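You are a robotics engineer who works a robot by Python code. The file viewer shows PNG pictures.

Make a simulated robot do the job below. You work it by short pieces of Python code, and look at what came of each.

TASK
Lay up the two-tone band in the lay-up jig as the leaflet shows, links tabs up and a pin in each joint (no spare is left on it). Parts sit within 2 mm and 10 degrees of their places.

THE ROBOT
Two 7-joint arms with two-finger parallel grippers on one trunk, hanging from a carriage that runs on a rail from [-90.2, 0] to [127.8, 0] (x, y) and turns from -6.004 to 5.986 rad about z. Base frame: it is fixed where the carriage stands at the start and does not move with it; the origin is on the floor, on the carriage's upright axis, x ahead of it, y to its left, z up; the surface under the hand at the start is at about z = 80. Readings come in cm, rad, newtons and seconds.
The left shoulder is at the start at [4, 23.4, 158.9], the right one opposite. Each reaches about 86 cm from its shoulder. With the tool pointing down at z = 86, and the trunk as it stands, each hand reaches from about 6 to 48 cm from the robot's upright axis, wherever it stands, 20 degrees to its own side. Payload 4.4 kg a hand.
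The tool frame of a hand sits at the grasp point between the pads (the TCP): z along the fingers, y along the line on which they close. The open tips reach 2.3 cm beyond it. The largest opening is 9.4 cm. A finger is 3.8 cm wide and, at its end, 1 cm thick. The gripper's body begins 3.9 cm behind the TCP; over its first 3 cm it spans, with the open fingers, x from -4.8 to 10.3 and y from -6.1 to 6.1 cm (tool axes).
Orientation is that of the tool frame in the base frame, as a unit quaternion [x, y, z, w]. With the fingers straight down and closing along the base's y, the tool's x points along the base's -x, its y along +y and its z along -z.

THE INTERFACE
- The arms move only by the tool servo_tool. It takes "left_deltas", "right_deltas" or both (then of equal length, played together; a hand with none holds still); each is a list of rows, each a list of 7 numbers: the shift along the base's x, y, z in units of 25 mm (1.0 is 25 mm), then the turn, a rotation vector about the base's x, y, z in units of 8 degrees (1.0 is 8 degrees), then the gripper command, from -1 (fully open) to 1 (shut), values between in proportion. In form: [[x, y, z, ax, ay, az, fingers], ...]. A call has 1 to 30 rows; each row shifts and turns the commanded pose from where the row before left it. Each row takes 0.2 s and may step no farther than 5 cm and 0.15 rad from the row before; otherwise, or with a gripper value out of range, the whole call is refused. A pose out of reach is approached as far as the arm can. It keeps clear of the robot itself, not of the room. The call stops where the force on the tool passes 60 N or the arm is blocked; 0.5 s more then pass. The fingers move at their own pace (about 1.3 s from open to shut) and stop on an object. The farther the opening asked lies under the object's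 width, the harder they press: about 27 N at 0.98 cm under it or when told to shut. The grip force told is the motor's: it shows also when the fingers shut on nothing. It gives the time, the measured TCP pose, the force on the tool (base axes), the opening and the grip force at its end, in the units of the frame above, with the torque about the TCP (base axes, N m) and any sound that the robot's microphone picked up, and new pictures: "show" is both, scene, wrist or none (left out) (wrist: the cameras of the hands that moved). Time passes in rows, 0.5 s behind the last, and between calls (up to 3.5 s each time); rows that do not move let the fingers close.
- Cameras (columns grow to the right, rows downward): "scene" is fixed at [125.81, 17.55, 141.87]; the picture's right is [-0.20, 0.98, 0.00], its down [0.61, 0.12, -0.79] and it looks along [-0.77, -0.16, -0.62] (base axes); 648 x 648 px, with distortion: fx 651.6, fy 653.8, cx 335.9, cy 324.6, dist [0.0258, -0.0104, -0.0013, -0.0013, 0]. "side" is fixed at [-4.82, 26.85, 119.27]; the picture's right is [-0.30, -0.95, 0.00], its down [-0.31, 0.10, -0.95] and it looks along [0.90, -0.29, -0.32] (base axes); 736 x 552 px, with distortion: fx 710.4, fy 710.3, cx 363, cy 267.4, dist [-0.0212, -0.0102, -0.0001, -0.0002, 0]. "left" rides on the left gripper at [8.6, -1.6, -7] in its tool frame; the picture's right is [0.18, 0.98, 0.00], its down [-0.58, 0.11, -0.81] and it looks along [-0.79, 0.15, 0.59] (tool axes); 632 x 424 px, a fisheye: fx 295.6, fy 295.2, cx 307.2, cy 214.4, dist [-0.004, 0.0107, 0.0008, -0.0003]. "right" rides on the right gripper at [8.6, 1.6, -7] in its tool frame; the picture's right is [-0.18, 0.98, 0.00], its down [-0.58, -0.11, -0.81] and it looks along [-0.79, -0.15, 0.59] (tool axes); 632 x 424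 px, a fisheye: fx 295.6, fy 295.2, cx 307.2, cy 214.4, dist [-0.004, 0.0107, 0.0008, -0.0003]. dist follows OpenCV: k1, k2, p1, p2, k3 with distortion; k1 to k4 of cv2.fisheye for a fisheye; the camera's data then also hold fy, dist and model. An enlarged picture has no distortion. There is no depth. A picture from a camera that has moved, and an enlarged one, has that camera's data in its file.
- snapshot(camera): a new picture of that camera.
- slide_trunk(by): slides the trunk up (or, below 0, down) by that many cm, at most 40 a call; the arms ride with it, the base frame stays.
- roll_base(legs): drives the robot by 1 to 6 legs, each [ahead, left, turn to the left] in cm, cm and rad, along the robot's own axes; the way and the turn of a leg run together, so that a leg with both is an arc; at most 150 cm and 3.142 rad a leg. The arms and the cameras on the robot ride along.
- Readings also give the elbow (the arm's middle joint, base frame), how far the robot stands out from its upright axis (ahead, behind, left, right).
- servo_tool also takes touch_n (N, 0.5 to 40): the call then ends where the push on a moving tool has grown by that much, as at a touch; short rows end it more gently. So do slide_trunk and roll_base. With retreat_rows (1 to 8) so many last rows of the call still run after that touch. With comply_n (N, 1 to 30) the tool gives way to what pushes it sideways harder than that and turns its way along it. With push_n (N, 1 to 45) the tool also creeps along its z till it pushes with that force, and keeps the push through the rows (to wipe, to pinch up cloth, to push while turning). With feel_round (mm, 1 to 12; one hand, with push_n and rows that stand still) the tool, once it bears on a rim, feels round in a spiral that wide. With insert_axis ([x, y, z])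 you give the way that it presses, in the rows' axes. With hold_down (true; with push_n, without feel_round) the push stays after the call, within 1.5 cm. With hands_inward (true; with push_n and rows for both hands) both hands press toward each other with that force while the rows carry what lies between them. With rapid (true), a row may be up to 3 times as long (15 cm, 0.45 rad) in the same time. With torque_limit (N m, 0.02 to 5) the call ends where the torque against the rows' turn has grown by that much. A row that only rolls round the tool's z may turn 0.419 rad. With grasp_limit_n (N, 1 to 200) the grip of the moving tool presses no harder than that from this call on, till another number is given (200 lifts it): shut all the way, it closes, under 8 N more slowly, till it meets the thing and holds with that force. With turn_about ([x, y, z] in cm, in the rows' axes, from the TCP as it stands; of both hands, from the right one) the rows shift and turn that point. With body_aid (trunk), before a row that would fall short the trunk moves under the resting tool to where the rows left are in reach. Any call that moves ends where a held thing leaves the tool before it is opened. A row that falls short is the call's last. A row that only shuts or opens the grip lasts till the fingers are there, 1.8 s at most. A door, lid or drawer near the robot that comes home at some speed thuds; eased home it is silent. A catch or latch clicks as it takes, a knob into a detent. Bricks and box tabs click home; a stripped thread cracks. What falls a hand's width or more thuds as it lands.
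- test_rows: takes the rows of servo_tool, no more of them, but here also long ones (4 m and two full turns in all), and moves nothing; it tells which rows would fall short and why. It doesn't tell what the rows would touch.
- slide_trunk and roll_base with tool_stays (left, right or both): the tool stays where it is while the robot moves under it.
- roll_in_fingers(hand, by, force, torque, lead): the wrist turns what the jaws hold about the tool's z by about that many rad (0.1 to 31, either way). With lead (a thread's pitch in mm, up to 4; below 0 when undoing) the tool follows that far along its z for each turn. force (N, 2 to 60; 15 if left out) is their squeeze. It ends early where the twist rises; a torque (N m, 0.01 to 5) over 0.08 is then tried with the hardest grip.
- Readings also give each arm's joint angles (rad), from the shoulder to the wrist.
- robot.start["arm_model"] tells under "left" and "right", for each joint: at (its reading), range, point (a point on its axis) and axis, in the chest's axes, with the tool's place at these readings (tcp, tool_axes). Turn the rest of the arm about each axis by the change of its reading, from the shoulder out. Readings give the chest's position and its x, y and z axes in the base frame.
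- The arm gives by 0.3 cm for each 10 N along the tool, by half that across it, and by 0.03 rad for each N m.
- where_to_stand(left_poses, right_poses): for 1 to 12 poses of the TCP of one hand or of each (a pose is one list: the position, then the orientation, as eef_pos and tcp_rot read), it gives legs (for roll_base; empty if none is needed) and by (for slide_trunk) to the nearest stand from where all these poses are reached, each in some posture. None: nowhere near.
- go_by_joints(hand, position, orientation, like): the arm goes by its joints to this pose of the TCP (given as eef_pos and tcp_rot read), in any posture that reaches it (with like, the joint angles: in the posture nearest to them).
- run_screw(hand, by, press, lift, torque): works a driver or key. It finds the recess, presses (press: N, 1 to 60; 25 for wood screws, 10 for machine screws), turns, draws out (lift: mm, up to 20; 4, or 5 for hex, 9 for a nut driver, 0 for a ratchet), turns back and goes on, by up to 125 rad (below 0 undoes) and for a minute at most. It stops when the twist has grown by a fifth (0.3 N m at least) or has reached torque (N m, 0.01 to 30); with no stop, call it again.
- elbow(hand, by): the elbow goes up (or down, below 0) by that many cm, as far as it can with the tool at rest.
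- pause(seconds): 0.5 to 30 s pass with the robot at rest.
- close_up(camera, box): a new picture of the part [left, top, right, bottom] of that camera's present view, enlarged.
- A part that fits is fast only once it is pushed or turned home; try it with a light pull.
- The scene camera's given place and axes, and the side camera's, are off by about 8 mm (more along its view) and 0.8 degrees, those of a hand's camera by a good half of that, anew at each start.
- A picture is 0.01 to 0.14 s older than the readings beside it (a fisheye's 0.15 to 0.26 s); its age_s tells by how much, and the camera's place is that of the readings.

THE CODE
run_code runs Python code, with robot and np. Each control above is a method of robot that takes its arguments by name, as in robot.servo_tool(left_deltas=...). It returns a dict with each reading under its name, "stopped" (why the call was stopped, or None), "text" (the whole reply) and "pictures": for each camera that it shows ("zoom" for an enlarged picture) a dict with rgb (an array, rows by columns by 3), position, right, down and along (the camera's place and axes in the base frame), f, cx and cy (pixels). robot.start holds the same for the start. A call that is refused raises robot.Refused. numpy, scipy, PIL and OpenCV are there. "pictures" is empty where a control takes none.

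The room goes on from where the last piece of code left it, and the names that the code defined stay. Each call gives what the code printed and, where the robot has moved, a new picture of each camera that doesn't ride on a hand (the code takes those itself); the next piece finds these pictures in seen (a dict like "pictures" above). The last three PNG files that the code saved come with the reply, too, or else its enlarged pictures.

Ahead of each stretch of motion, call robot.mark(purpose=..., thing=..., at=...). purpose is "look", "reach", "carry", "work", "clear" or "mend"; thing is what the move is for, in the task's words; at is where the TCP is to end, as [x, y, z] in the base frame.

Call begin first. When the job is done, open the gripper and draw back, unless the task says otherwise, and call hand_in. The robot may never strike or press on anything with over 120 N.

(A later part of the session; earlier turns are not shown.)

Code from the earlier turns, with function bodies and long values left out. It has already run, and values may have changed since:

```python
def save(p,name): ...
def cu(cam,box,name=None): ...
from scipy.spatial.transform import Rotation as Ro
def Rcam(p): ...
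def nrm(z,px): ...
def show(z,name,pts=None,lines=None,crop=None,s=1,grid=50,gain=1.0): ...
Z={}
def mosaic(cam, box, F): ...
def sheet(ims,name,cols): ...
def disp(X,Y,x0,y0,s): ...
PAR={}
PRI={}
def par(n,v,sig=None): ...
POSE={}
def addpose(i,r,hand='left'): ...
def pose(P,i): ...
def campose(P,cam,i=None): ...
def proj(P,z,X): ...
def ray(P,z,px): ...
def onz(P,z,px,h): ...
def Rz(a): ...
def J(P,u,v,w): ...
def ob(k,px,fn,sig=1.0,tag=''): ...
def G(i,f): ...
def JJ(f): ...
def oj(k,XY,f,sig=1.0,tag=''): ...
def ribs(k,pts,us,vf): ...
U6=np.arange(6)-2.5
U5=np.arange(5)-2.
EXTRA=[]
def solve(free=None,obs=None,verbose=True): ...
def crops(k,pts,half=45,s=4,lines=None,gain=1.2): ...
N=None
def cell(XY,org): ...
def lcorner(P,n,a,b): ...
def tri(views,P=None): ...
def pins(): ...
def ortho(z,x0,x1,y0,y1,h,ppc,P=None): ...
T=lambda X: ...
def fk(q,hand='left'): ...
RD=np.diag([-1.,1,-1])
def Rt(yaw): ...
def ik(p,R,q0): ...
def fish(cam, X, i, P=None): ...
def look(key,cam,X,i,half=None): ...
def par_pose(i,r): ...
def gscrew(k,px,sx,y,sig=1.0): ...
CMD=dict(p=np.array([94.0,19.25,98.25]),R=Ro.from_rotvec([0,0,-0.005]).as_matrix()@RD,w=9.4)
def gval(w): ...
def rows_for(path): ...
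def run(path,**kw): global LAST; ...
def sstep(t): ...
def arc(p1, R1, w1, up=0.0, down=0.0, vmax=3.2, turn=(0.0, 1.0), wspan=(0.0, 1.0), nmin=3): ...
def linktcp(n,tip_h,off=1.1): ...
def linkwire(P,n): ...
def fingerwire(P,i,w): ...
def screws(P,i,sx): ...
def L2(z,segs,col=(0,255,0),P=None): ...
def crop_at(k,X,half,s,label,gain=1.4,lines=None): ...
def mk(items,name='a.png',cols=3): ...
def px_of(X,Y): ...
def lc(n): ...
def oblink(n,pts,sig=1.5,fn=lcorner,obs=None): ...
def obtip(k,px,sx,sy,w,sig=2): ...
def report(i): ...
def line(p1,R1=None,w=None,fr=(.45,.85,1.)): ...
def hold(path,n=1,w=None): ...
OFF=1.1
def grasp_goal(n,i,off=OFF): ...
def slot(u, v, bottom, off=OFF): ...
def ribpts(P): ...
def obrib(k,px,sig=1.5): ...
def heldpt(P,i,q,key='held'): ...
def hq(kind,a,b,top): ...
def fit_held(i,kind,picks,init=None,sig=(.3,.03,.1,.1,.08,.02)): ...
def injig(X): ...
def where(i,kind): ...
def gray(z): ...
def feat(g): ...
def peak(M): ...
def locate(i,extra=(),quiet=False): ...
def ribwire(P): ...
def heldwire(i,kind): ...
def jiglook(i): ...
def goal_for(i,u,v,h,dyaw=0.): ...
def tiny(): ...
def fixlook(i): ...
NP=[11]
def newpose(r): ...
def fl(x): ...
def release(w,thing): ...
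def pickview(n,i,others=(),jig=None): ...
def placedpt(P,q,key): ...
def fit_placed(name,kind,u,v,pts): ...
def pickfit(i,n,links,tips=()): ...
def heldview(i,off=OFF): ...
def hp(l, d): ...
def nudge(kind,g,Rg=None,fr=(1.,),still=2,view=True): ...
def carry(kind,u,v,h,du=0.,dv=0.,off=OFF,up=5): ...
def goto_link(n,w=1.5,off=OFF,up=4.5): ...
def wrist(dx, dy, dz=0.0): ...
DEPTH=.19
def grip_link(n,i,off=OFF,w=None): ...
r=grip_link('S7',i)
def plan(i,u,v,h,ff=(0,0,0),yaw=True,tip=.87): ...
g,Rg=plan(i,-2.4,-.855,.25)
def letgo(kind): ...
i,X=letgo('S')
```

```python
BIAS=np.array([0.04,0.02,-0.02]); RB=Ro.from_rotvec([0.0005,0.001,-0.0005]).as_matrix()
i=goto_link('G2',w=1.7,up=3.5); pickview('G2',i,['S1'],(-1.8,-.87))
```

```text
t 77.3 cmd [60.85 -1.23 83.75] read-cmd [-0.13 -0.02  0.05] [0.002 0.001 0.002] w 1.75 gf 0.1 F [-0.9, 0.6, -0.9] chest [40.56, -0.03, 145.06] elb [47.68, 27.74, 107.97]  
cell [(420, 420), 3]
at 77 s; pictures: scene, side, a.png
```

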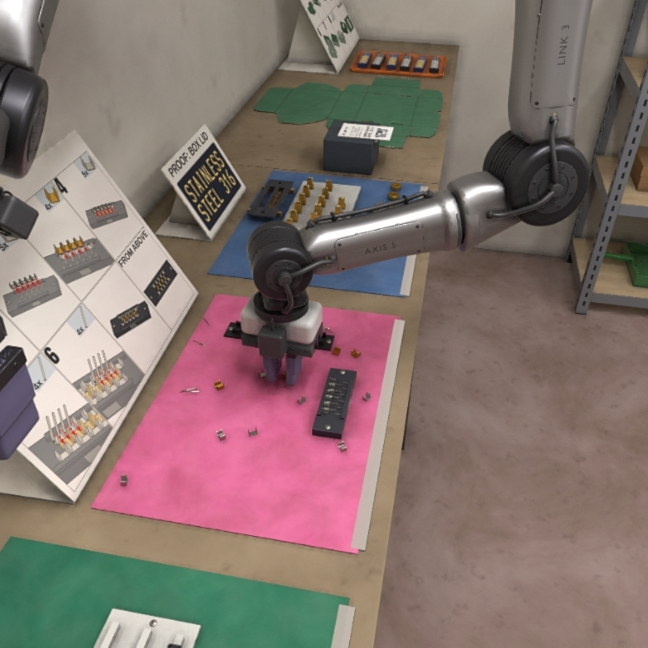

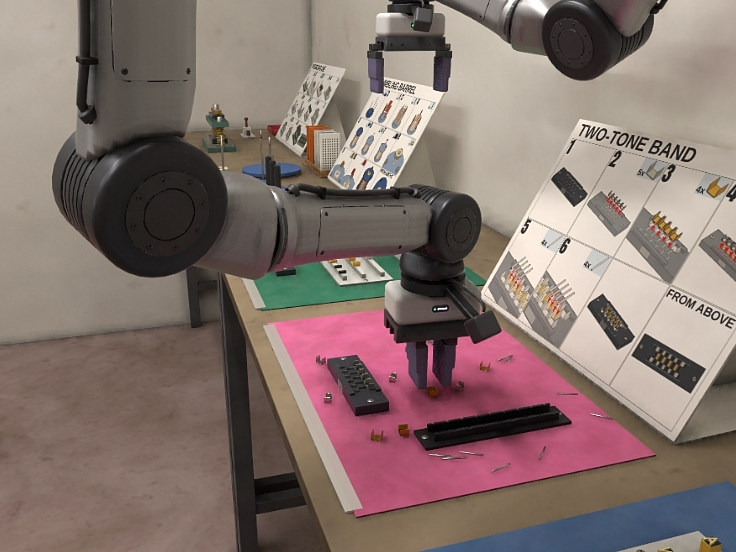

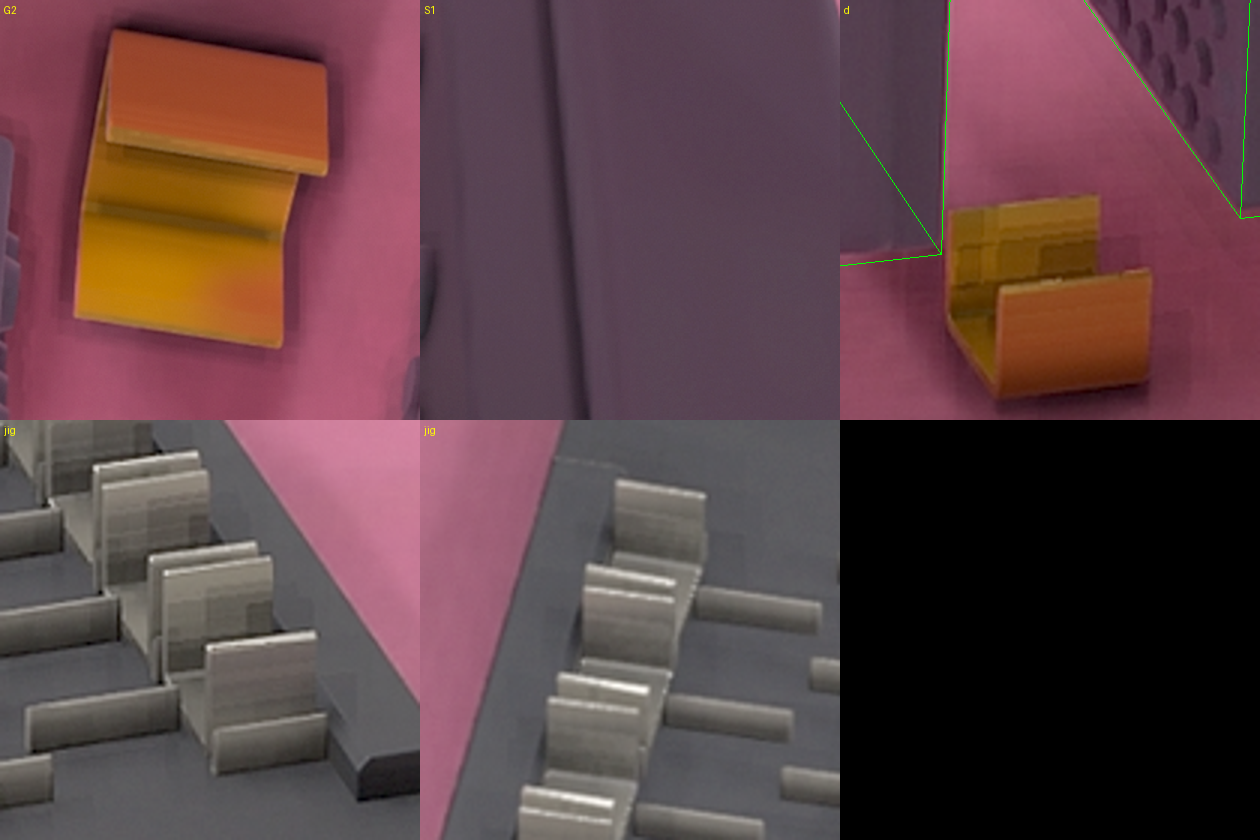

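```python
fit_placed('A4','S',-2.4,-.86,[(163,572),(271,558),(207,647),(316,634),(616,481),(706,494),(586,567),(675,582)])
pickfit(i,'G2',{'G2':[(106,135),(327,172),(75,315),(282,345)]},[((945,248),1,1),((1243,209),1,-1)])
from scipy.ndimage import map_coordinates, gaussian_filter
def edge_obs(k,ribs_,rng=9):
    z=Z[k]; g=gaussian_filter(np.log(gray(z)+10),1.0); H,W=g.shape; out=[]; bh=PAR['bh'][0]
    def probe(a,b,inside):
        # a: point on the edge, b: second point along it, inside: a point on the bright side
        pa,pb,pi=[proj(PAR,z,J(PAR,*q)) for q in(a,b,inside)]; t=(pb-pa)/np.linalg.norm(pb-pa); n=np.array([t[1],-t[0]]); n*=-np.sign(n@(pi-pa))
        if not(rng+6<pa[0]<W-rng-6 and rng+6<pa[1]<H-rng-6): return
        s=np.arange(-rng,rng+.1,.25); pr=np.mean([map_coordinates(g,(pa+t*o+s[:,None]*n).T[::-1],order=1) for o in(-2,0,2)],0)
        d=-np.gradient(pr,.25); j=np.argmax(d)
        if d[j]>.05 and 0<j<len(s)-1: out.append((a,n,pa+n*s[j]))
    for u,v0,v1 in ribs_:
        for f in(.25,.5,.75): v=v0+f*(v1-v0); probe((u,v,bh),(u,v+.05,bh),(u-.1,v,bh))
        if v1<1: probe((u-.04,v1,.17),(u-.04,v1,.22),(u-.04,v1-.1,.17))
        if v0>-1: probe((u-.02,v0,.24),(u,v0,.29),(u-.02,v0+.1,.24))
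    return out
def refine(i,ribs_,base):
    k='l%d'%i; E=edge_obs(k,ribs_); z=Z[k]
    if len(E)>=3:
        f=lambda P:np.array([n@(proj(P,z,J(P,*a))-q) for a,n,q in E])
        b=f(PAR); EXTRA.append(lambda P:f(P)/1.2); solve(['dp_%d'%i],base,verbose=False); EXTRA.pop()
        print('rib edges before',np.round(b,1),'\n after',np.round(f(PAR),1)); report(i)
def ribs_seen(ulink,rows):
    L=[]
    if 'M' in rows: L+=[(u*1.2,-PAR['bvm'][0],PAR['bvm'][0]) for u in U5 if u*1.2<ulink-.3]
    if 'C' in rows: L+=[(u*1.2,PAR['bvi'][0],PAR['bvo'][0]) for u in U6 if u*1.2<ulink-.3]
    return L
RIBS=[[]]
def measure(r):
    i=newpose(r); X=jiglook(i); base=locate(i,quiet=True); refine(i,RIBS[0],base); return i,X
def carry(kind,u,v,h,du=0.,dv=0.,off=OFF,up=5):
    p,R=slot(u+du,v+dv,h,off); RIBS[0]=ribs_seen(u,'MC' if kind=='G' else 'C')
    robot.mark(purpose="carry",thing=("silver" if kind=='S' else "gold")+" link",at=fl(slot(u,v,.3,off)[0]))
    r=run(hold(arc(p-BIAS,RB.T@R,CMD['w'],up=up,down=3.5,turn=(.1,.85)),3)); return measure(r)[0]
def nudge(kind,g,Rg=None,fr=(1.,),still=3,view=True,**kw):
    r=run(hold(line(g,Rg,fr=fr),still),**kw); i,X=measure(r); where(i,kind)
    if view: sheet([crop_at('l%d'%i,X,170,2,'l',1.4,lines=L2(Z['l%d'%i],ribwire(PAR))+L2(Z['l%d'%i],heldwire(i,kind),(255,255,0)))[0],crop_at('d%d'%i,X,68,5,'d',1.6)[0]],'a.png',2)
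    else: tiny()
    return i
def heldview(i,off=OFF):
    p,R=pose(PAR,i); X=p+R@np.array([off+.5,0,2.45])
    mk([crop_at('l%d'%i,X,114,3.5,'link',1.4,lines=L2(Z['l%d'%i],ribwire(PAR))),crop_at('d%d'%i,X,57,7,'d',1.7)],'a.png',2)
r=grip_link('G2',i)
if r['left_width']>.84:
    i=carry('G',1.8,0,.52,dv=.22,up=4); heldview(i)
```

```text
pl/dJ 0.2; pl/sJ 0.3
A4 at [-2.3849 -0.8676  0.0197] rot deg [ 0.2608 -0.0419 -2.1216]
hl/l36 0.9; tip/d36 1.5
pose [60.8353 -1.1624 83.8311] minus cmd [-0.0154  0.0668  0.0805] rot [0.0026 0.0009 0.0018] tip over mat 1.325
sd [0.0193 0.0069 0.0216] link in tool [ 1.0415 -0.0465  2.8542]
final approach [ 0.0554 -0.0468 -0.7405]
t 78.9 cmd [60.91 -1.28 83.01] read-cmd [-0.17 -0.07  0.04] [0.002 0.001 0.004] w 0.93 gf 7.2 F [0.9, -0.7, -0.8] chest [40.56, -0.03, 145.06] elb [47.86, 27.45, 107.77]  
t 80.8 cmd [66.69  6.77 84.81] read-cmd [-0.2   0.12 -0.03] [-0.002 -0.001  0.002] w 0.94 gf 5.8 F [-0.6, -0.1, -0.2] chest [40.56, -0.03, 145.06] elb [49.95, 33.98, 109.2]  
scores [0.85, 0.84, 0.8, 0.87, 0.9, 0.92]
pose [66.6573  6.9165 84.8254] minus cmd [-0.0371  0.1445  0.0124] rot [-0.0014 -0.001   0.0012] tip over mat 2.320
rib edges before [-4.  -4.  -4.   2.3 -3.5 -3.5 -3.5 -3.5  2.3 -3.5 -4.3 -4.8 -4.  -3.8 -4.3 -3.7] 
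 after [ 0.2  0.1  0.1 -1.  -1.   0.3  0.2  0.1 -0.4 -1.4 -0.1 -0.7 -0.3 -0.1 -0.6 -1.1]
pose [66.6364  6.9239 84.8216] minus cmd [-0.0579  0.1518  0.0086] rot [-0.0002  0.0011  0.0004] tip over mat 2.316
cell [(798, 798), 2]
at 81 s; pictures: scene, side, a.png
```

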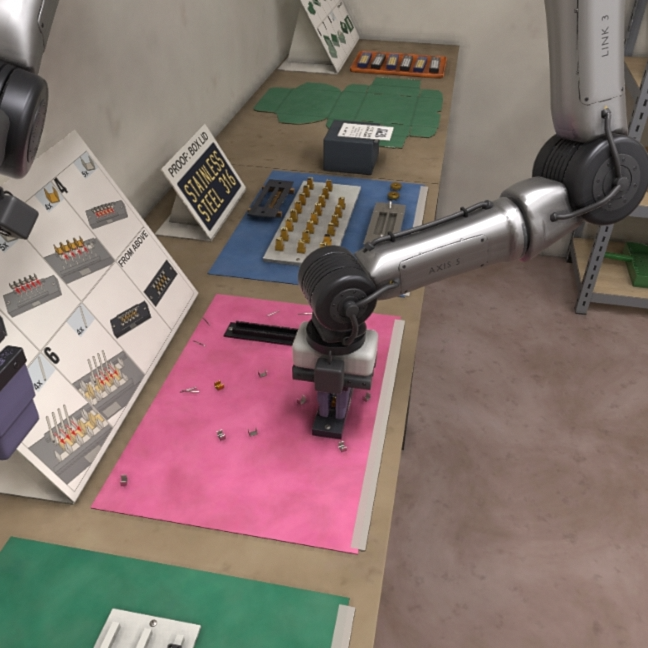

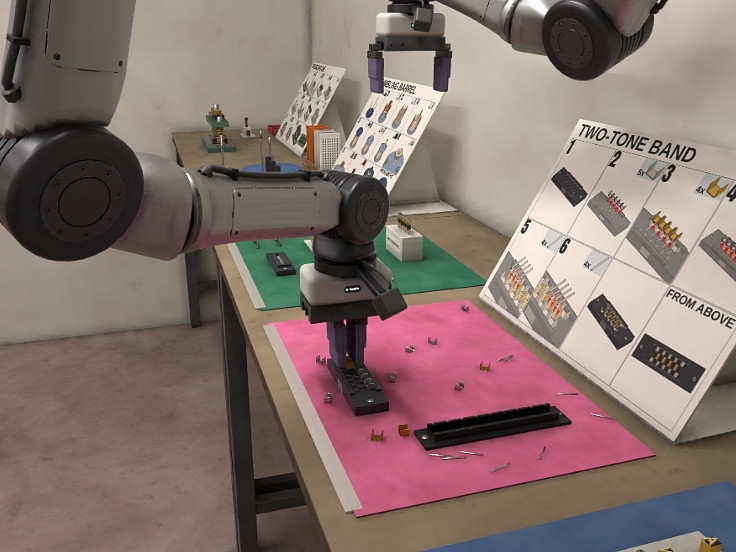

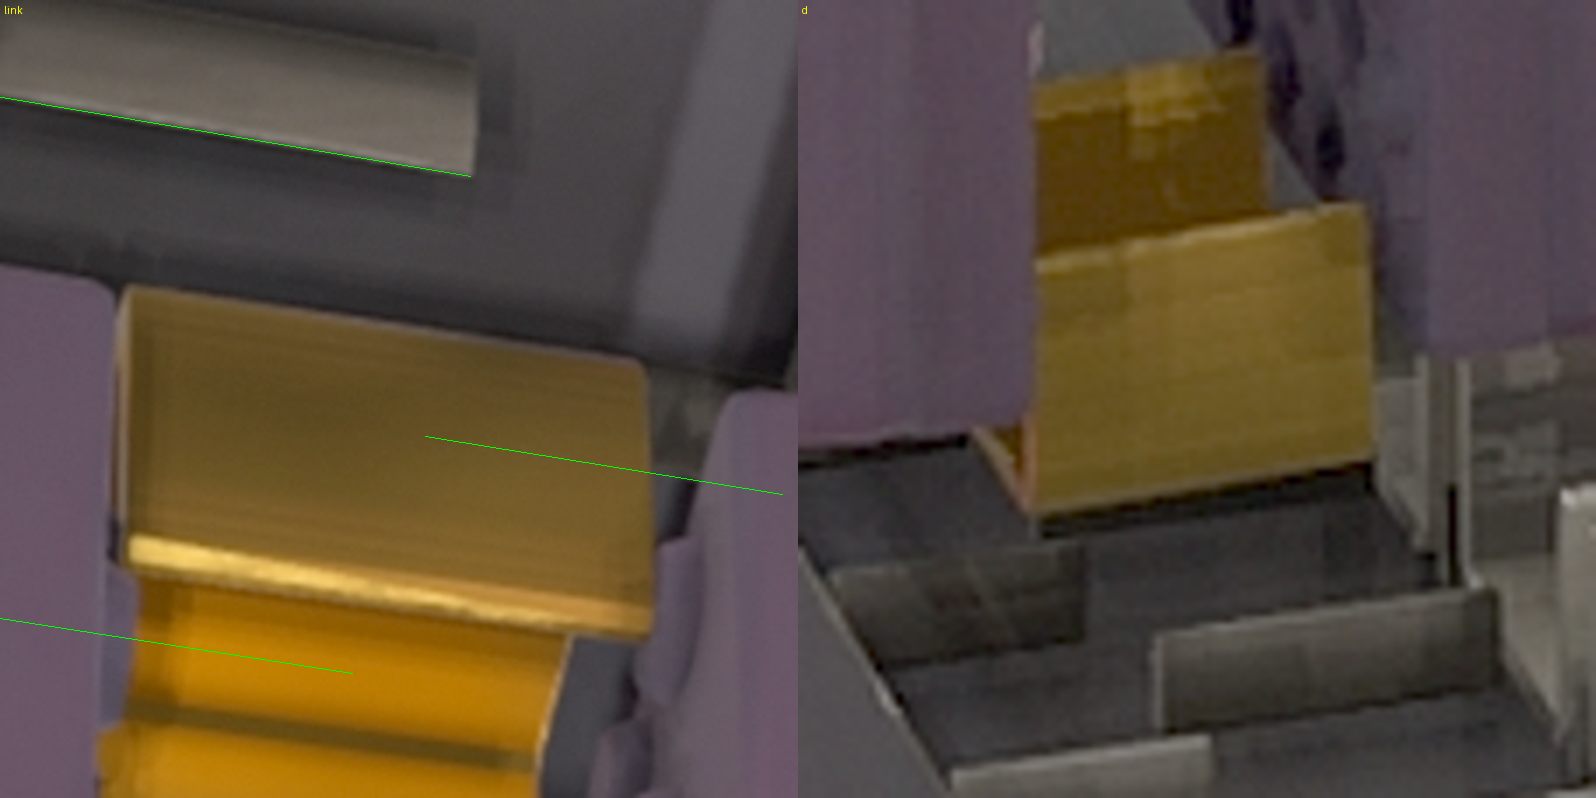

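```python
fit_held(i,'G',hp([(121,556),(655,628),(126,285),(645,361)],[(1367,203),N,(1373,459),(1030,516)]))
g,Rg=plan(i,1.8,0.005,.33,tip=.88)
i=nudge('G',g,Rg)
```

```text
held/l37 0.4; held/d37 0.4
held [-1.0483 -0.0119 -2.748  -0.0163 -0.0153  0.0094] [0.0097 0.0069 0.0109 0.0072 0.0099 0.009 ]
floor centre in jig [1.7536 0.3371 0.6816] top [1.7418 0.3502 1.456 ] tip h 1.130 rot deg [-0.9732 -0.8723  0.5743]
move [ 0.0463 -0.3321 -0.2496] dyaw 0.0 h 0.4319625524455356
t 81.7 cmd [66.74  6.44 84.56] read-cmd [-0.07  0.06 -0.1 ] [-0.002 -0.001  0.002] w 0.94 gf 5.5 F [-0.3, -0.6, -0.3] chest [40.56, -0.03, 145.06] elb [49.94, 33.46, 109.02]  
scores [0.87, 0.8, 0.81, 0.89, 0.93, 0.91]
pose [66.7222  6.5483 84.5629] minus cmd [-0.0184  0.1084 -0.0004] rot [-0.0014 -0.0007  0.0016] tip over mat 2.057
rib edges before [-6.5 -6.5 -6.5  3.  -5.  -6.  -6.  -5.8  2.7 -7.  -6.7 -7.2 -2.5 -6.  -6.  -6.5 -1.8] 
 after [ 0.1  0.  -0.  -0.4 -3.1 -0.1 -0.1  0.1  0.1 -0.2  0.  -0.5  0.5  0.  -0.  -0.6  0.6]
pose [66.6873  6.5517 84.558 ] minus cmd [-0.0532  0.1118 -0.0053] rot [-0.0009  0.003   0.0008] tip over mat 2.052
floor centre in jig [ 1.7994 -0.0373  0.42  ] top [ 1.789  -0.0237  1.1945] tip h 0.866 rot deg [-1.0121 -0.7623  0.5954]
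at 82 s; pictures: scene, side, a.png
```

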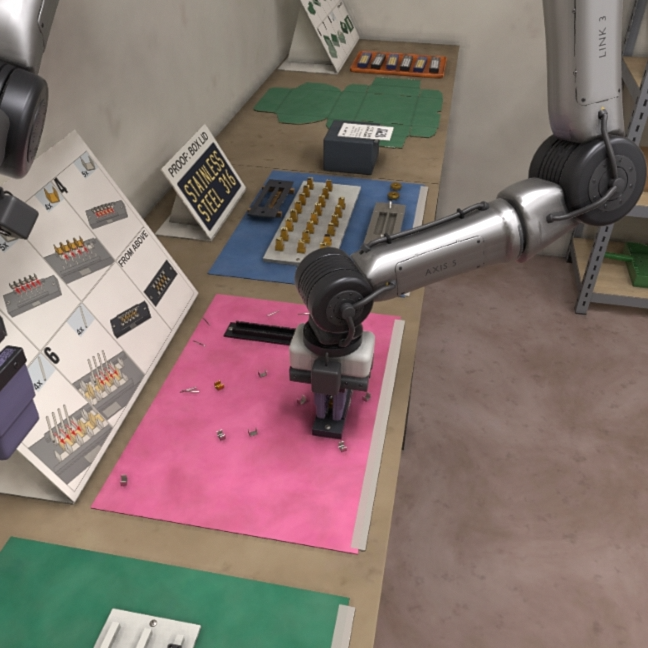

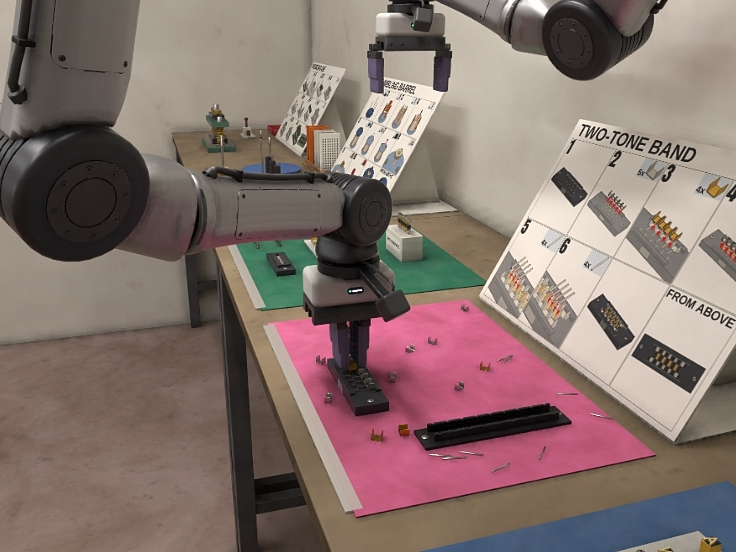

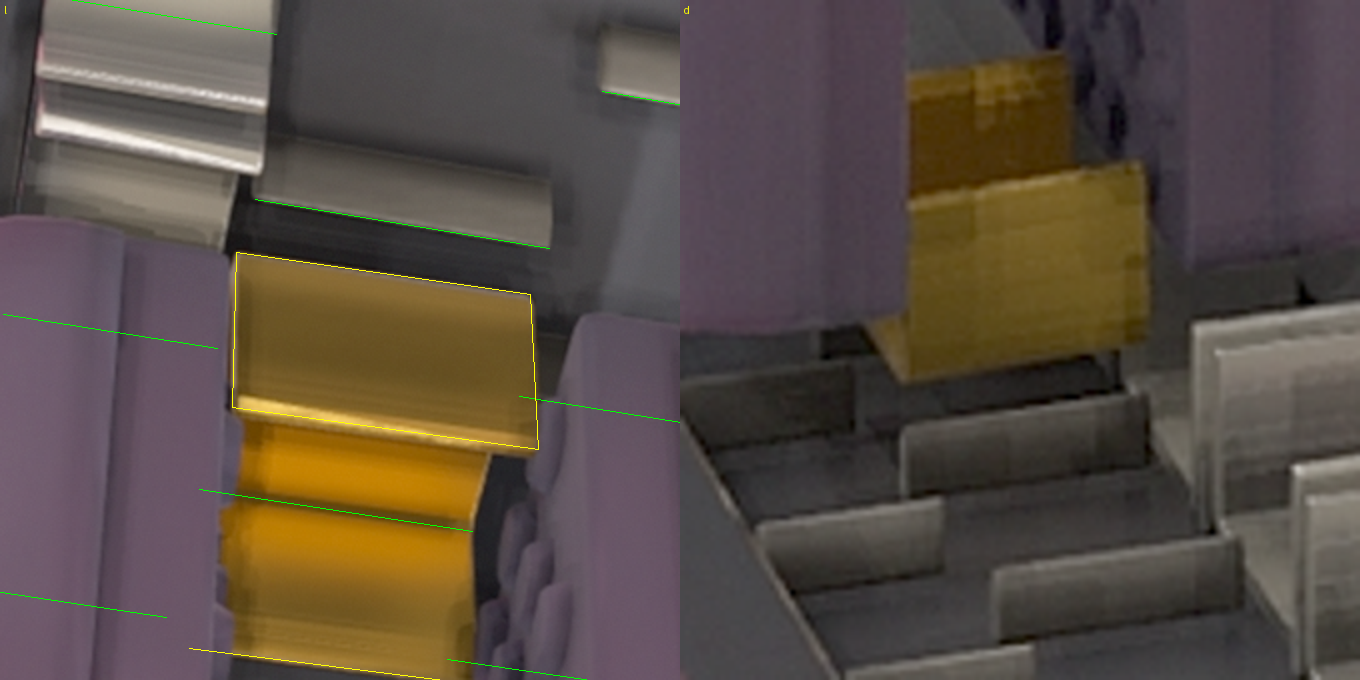

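```python
i=nudge('G',CMD['p'],Rz(-.03)@CMD['R'],still=2,view=False)
```

```text
t 82.4 cmd [66.74  6.44 84.56] read-cmd [-0.06  0.07 -0.1 ] [-0.001  0.001  0.002] w 0.94 gf 5.3 F [0.0, 0.0, 0.3] chest [40.56, -0.03, 145.06] elb [50.08, 33.19, 109.37]  
scores [0.88, 0.87, 0.7, 0.91, 0.91, 0.93]
pose [66.7137  6.5642 84.5601] minus cmd [-0.0269  0.1242 -0.0032] rot [-0.0012  0.0008  0.001 ] tip over mat 2.054
rib edges before [ 0.5  0.2  0.  -0.5 -1.5  0.5  0.2  0.   1.2 -2.7 -0.5 -0.7 -1.   0.8 -0.3 -0.3 -1.  -1. ] 
 after [ 0.7  0.4  0.2 -1.2 -0.9  0.7  0.4  0.2  0.6 -2.1 -0.3 -0.6 -0.8  1.4 -0.1 -0.1 -0.8 -0.4]
pose [66.7128  6.5669 84.5596] minus cmd [-0.0278  0.127  -0.0037] rot [-0.0008  0.0009  0.0011] tip over mat 2.054
floor centre in jig [1.8307 0.0092 0.4194] top [1.8191 0.0231 1.1938] tip h 0.868 rot deg [-1.0192 -0.871  -1.1034]
at 82 s; pictures: scene, side, a.png
```

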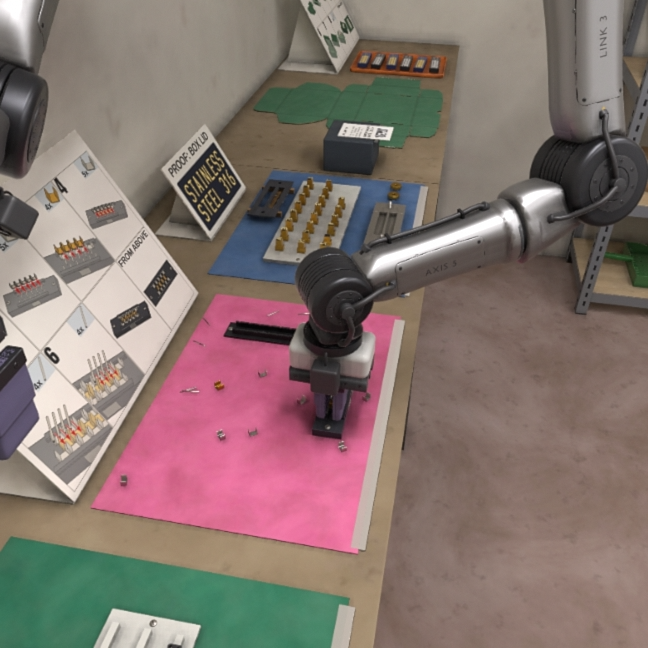

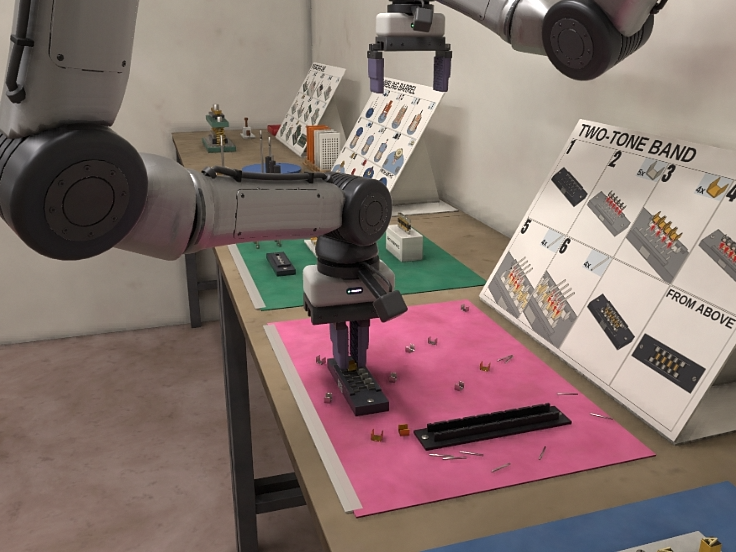

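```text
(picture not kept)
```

```python
def letgo(kind):
    r=run(release(1.2 if kind=='S' else 1.45,("silver" if kind=='S' else "gold")+" link")); i=newpose(r); X=jiglook(i); locate(i,quiet=True)
    sheet([crop_at('d%d'%i,X+[0,0,-.2],70,4,'d',1.6)[0],crop_at('s%d'%i,X+[0,0,-.2],70,4,'s',1.6)[0]],'a.png',2)
    return i,X
i,X=letgo('G')
```

```text
t 83.8 cmd [66.74  6.44 84.56] read-cmd [-0.15 -0.09 -0.03] [-0.001  0.001  0.002] w 1.71 gf 0.5 F [-0.1, 0.7, -0.7] chest [40.56, -0.03, 145.06] elb [49.95, 33.25, 109.29]  
scores [0.87, 0.83, 0.67, 0.9, 0.9, 0.85]
pose [66.6517  6.4634 84.5537] minus cmd [-0.0889  0.0234 -0.0097] rot [-0.001   0.0006  0.0007] tip over mat 2.048
at 84 s; pictures: scene, side, a.png
```

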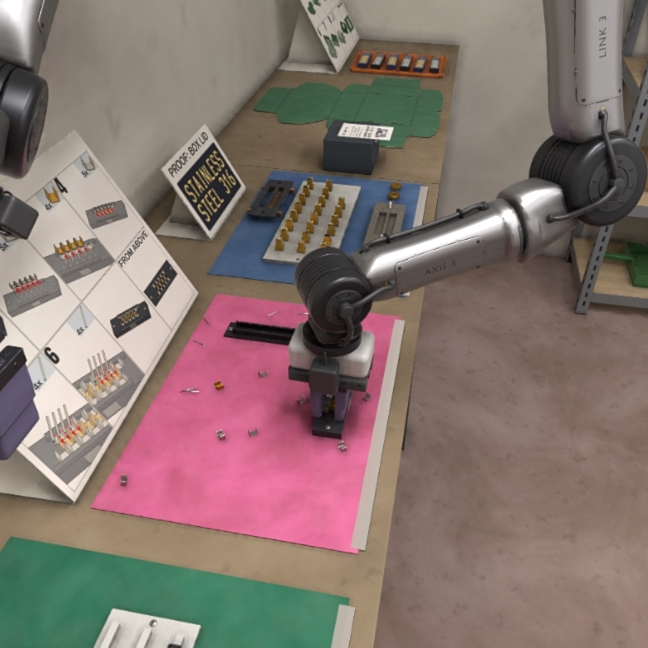

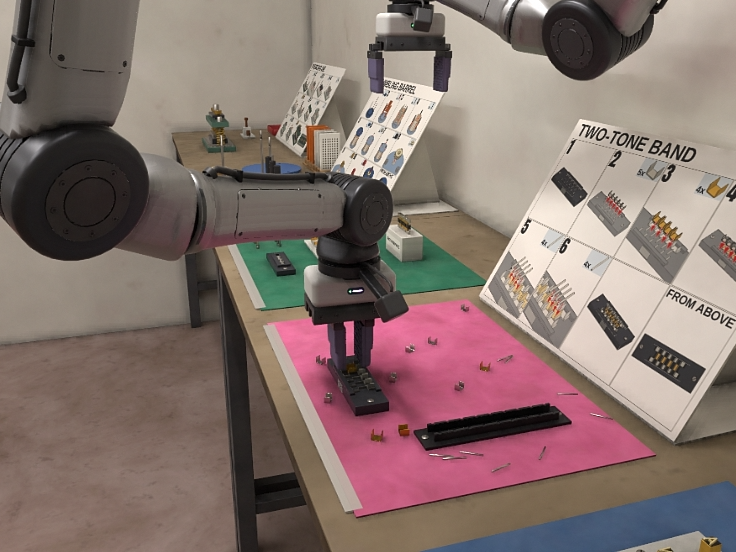

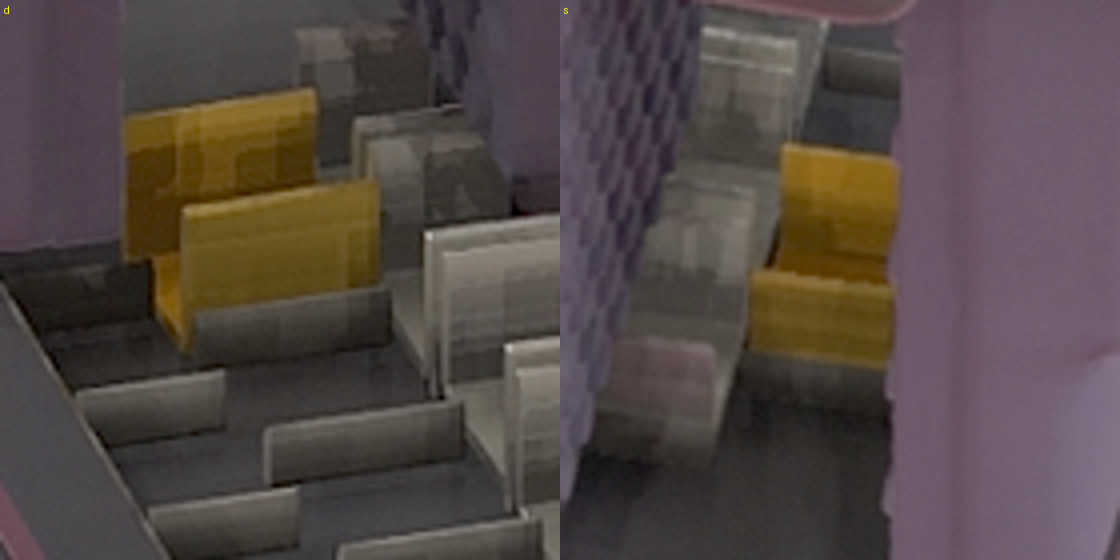

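```python
BIAS=np.array([0.02,0.04,-0.01])
i=goto_link('G3',w=1.7,up=4); pickview('G3',i,['S0'],(1.8,-.3))
```

```text
t 86.6 cmd [64.43 -8.8  83.74] read-cmd [ 0.01 -0.   -0.09] [ 0.003  0.    -0.006] w 1.73 gf 0.0 F [0.0, 0.2, 0.5] chest [40.56, -0.03, 145.09] elb [45.75, 16.73, 108.21]  
cell [(420, 420), 3]
at 87 s; pictures: scene, side, a.png
```

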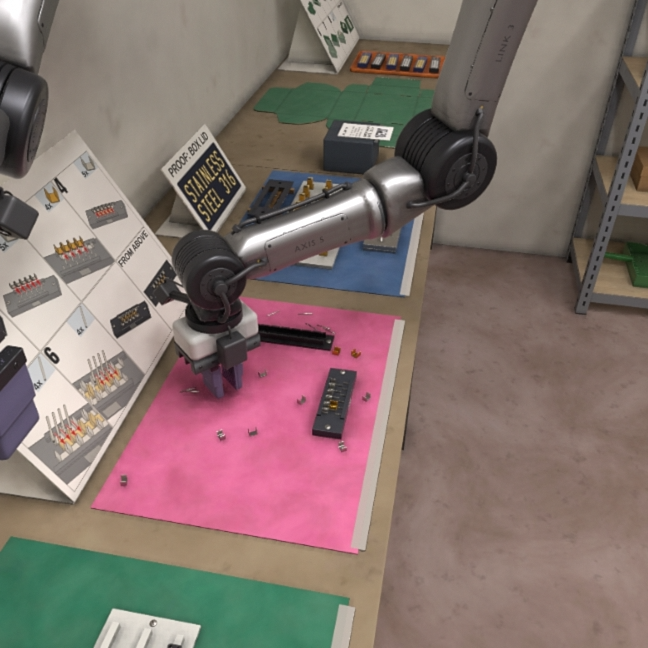

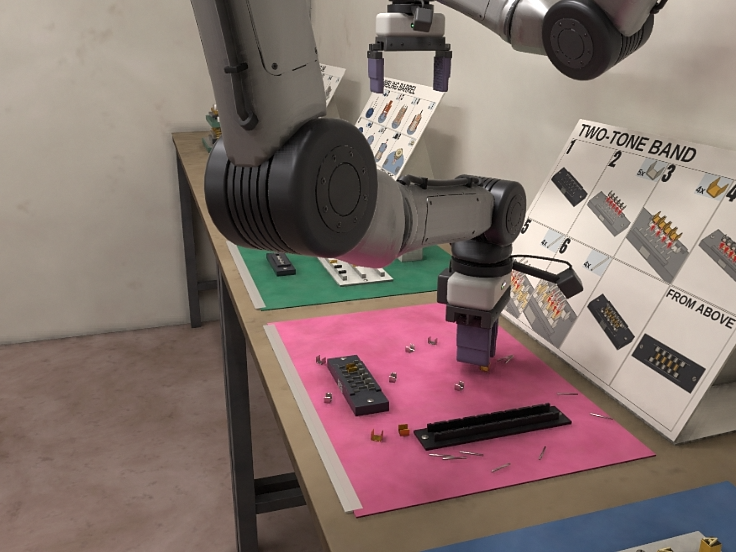

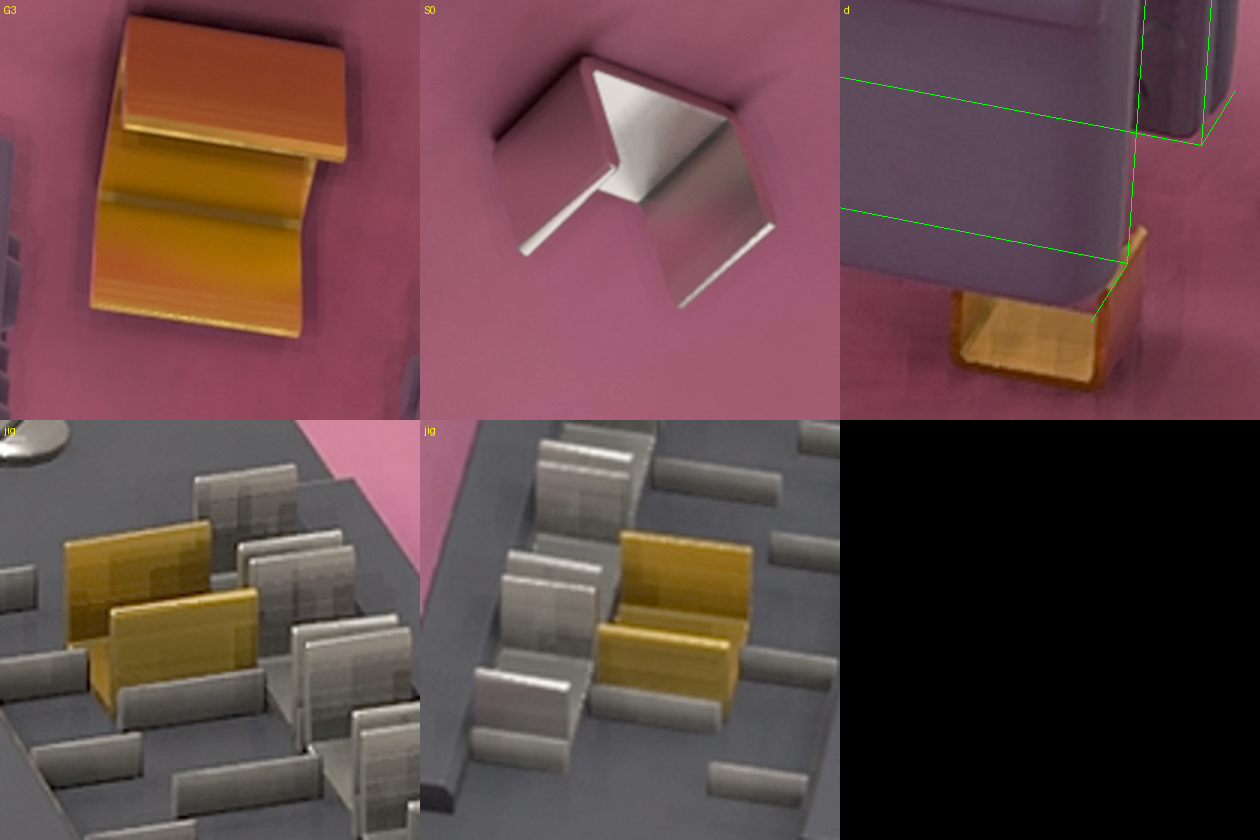

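```python
fit_placed('B0','G',1.8,0,[(65,543),(210,522),(111,610),(257,591),(622,533),(752,548),(599,626),(730,644)])
pickfit(i,'G3',{'G3':[(123,125),(346,158),(90,305),(299,334)],'S0':[(522,254),(614,167),(680,307),(774,225)]},[((1197,135),1,-1)])
def grasp_goal(n,i,off=OFF):
    p,R=pose(PAR,i); goal,Rg=linktcp(n,PAR[n[0]+'d'][2]-DEPTH,off)
    dyaw=Ro.from_matrix(Rg@R.T).as_rotvec()[2]; o=p-CMD['p']; k=np.array([.7,.7,.2]); o=k*o+(1-k)*np.array([.03,.02,-.02])
    return goal-o,Rz(dyaw)@CMD['R']
r=grip_link('G3',i)
if r['left_width']>.84:
    i=carry('G',.6,0,.5,du=-.15,dv=.2,up=4); heldview(i)
```

```text
pl/dJ 0.3; pl/sJ 0.3
B0 at [1.8081 0.0304 0.0176] rot deg [ 0.5669 -0.1359  0.9739]
hl/l41 0.8; hl/l41S0 0.8; tip/d41 0.5
pose [64.4854 -8.7302 83.783 ] minus cmd [0.0595 0.0674 0.0424] rot [ 0.0024 -0.0006 -0.005 ] tip over mat 1.277
sd [0.0074 0.0103 0.0125] link in tool [1.1538 0.0064 2.8033]
final approach [-0.0307 -0.0132 -0.6425]
t 88.3 cmd [64.4  -8.81 83.1 ] read-cmd [ 0.08 -0.09 -0.02] [ 0.003  0.    -0.001] w 0.96 gf 7.8 F [-0.5, 0.1, -0.7] chest [40.56, -0.03, 145.09] elb [45.76, 16.59, 108.19]  
t 91.0 cmd [65.36  6.73 84.78] read-cmd [-0.05 -0.09  0.13] [-0.004 -0.001  0.002] w 0.96 gf 5.4 F [-0.1, 0.2, -0.2] chest [40.56, -0.03, 145.08] elb [48.77, 33.77, 109.43]  
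scores [0.86, 0.84, 0.83, 0.92, 0.88, 0.9]
pose [65.3798  6.7272 84.8334] minus cmd [ 0.0155 -0.0053  0.0504] rot [-0.0016 -0.0008  0.0009] tip over mat 2.328
rib edges before [-3.5 -3.7 -3.7  4.  -6.3 -3.2 -3.2 -3.2  3.5 -5.8 -3.8 -4.  -4.2 -3.2 -3.2 -3.7 -6.7] 
 after [ 0.4  0.1 -0.  -0.9 -1.9  0.3  0.2  0.1 -0.8 -2.   0.  -0.3 -0.6  0.1  0.  -0.6 -2.5]
pose [65.3607  6.7411 84.8289] minus cmd [-0.0036  0.0086  0.0459] rot [ 0.0008  0.0009 -0.0001] tip over mat 2.323
cell [(798, 798), 2]
at 91 s; pictures: scene, side, a.png
```

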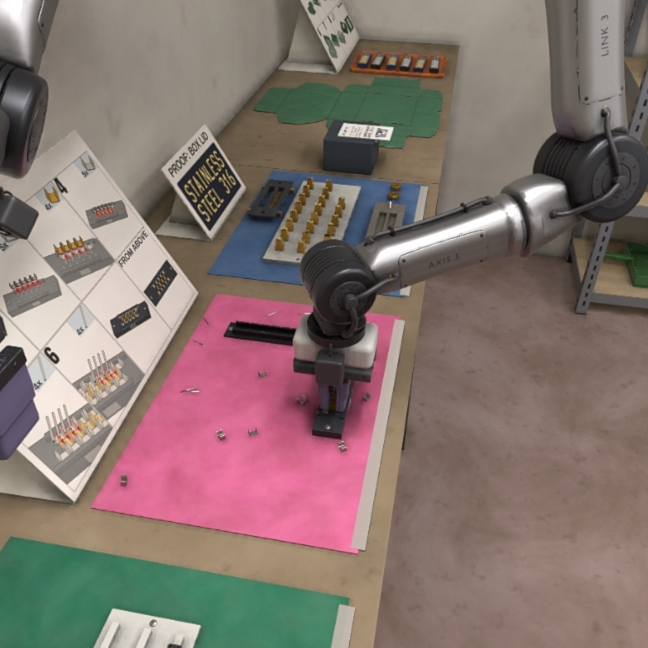

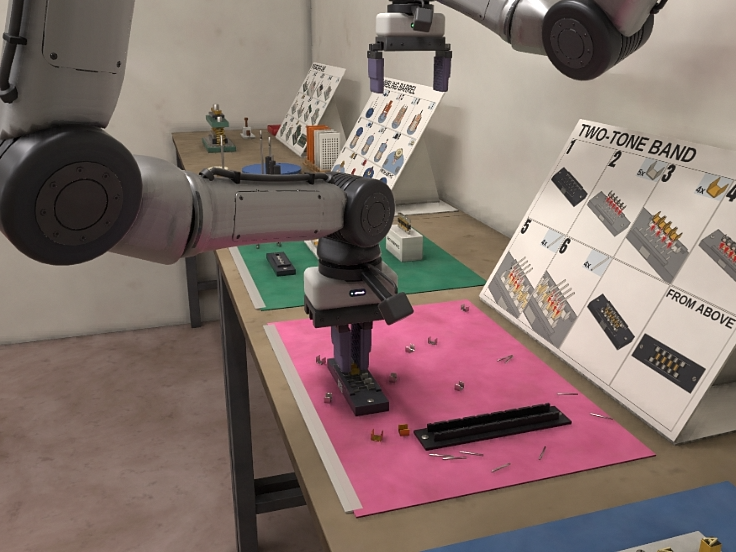

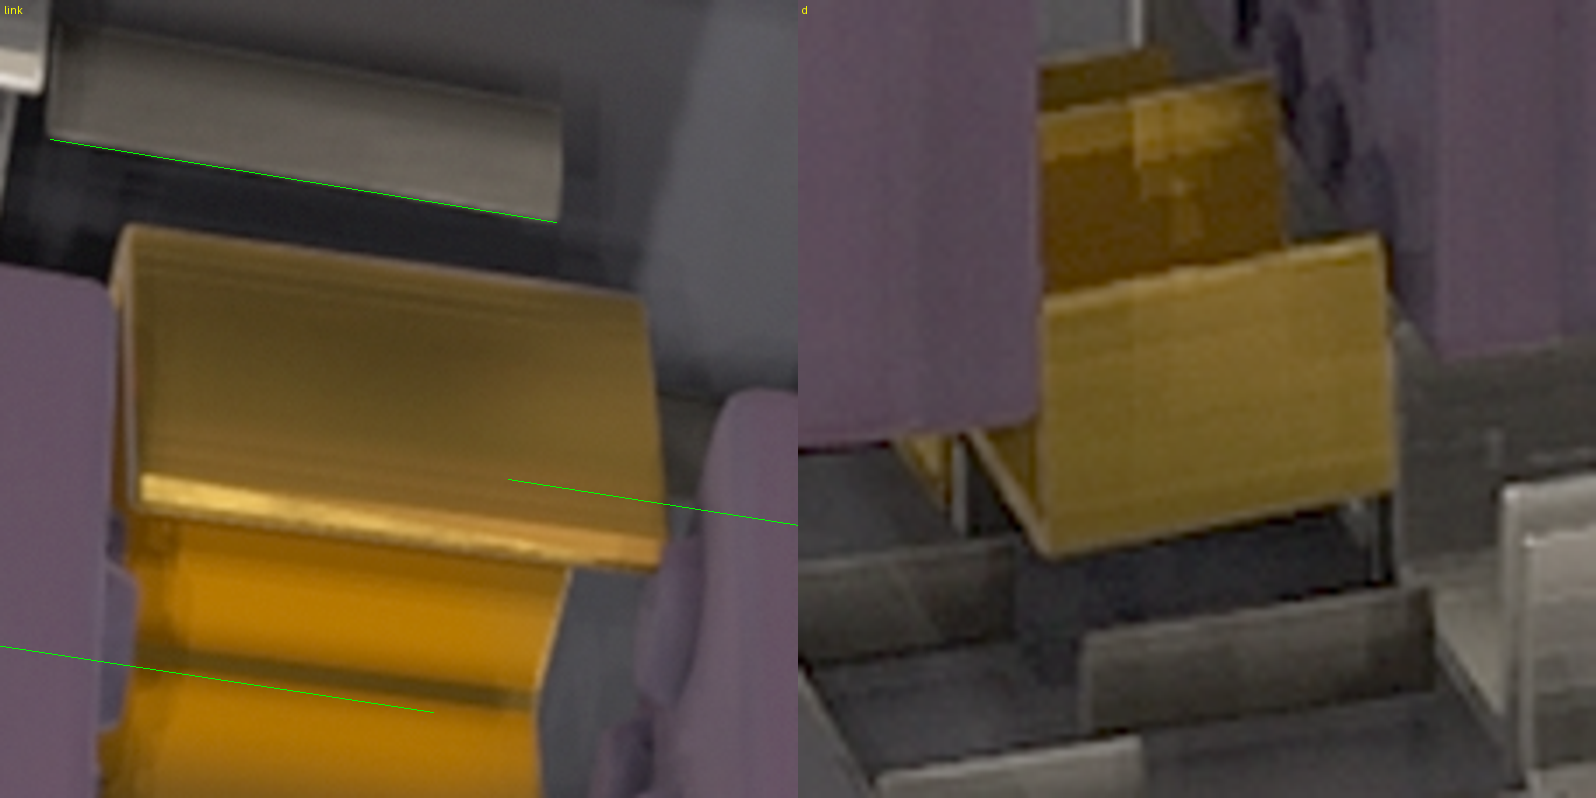

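```python
def newpose(r): NP[0]+=1; par_pose(NP[0],r); i=NP[0]; POSE[i]=(CMD['p']+BIAS,POSE[i][1]); PRI['dp_%d'%i]=(np.zeros(6),np.array([.08,.08,.05,.0025,.0025,.0025])); return i
fit_held(i,'G',hp([(132,498),(665,562),(130,224),(642,297)],[(1383,236),(1040,303),(1397,490),(1048,558)]))
g,Rg=plan(i,.6,0.005,.33,ff=(-.02,.02,.02),tip=.88)
i=nudge('G',g,Rg)
```

```text
held/l42 0.6; held/d42 0.4
held [-1.1397 -0.0322 -2.8057 -0.041  -0.0162  0.0058] [0.0087 0.0068 0.0097 0.0066 0.01   0.0088]
floor centre in jig [0.3869 0.1367 0.631 ] top [0.3742 0.1682 1.4049] tip h 1.137 rot deg [-2.3308 -0.9348  0.3394]
move [ 0.193  -0.1118 -0.2367] dyaw 0.0 h 0.3742732761962114
t 91.9 cmd [65.56  6.62 84.55] read-cmd [ 0.01 -0.07 -0.04] [-0.004 -0.001  0.002] w 0.96 gf 5.7 F [-0.9, -0.6, 0.7] chest [40.56, -0.03, 145.08] elb [48.98, 33.7, 109.0]  
scores [0.85, 0.79, 0.87, 0.94, 0.94, 0.84]
pose [65.6008  6.6706 84.5478] minus cmd [0.0434 0.0499 0.0015] rot [-0.0018 -0.0004  0.0006] tip over mat 2.042
floor centre in jig [0.6307 0.0582 0.3485] top [0.617  0.0917 1.1223] tip h 0.856 rot deg [-2.4802 -1.0099  0.3773]
at 92 s; pictures: scene, side, a.png
```

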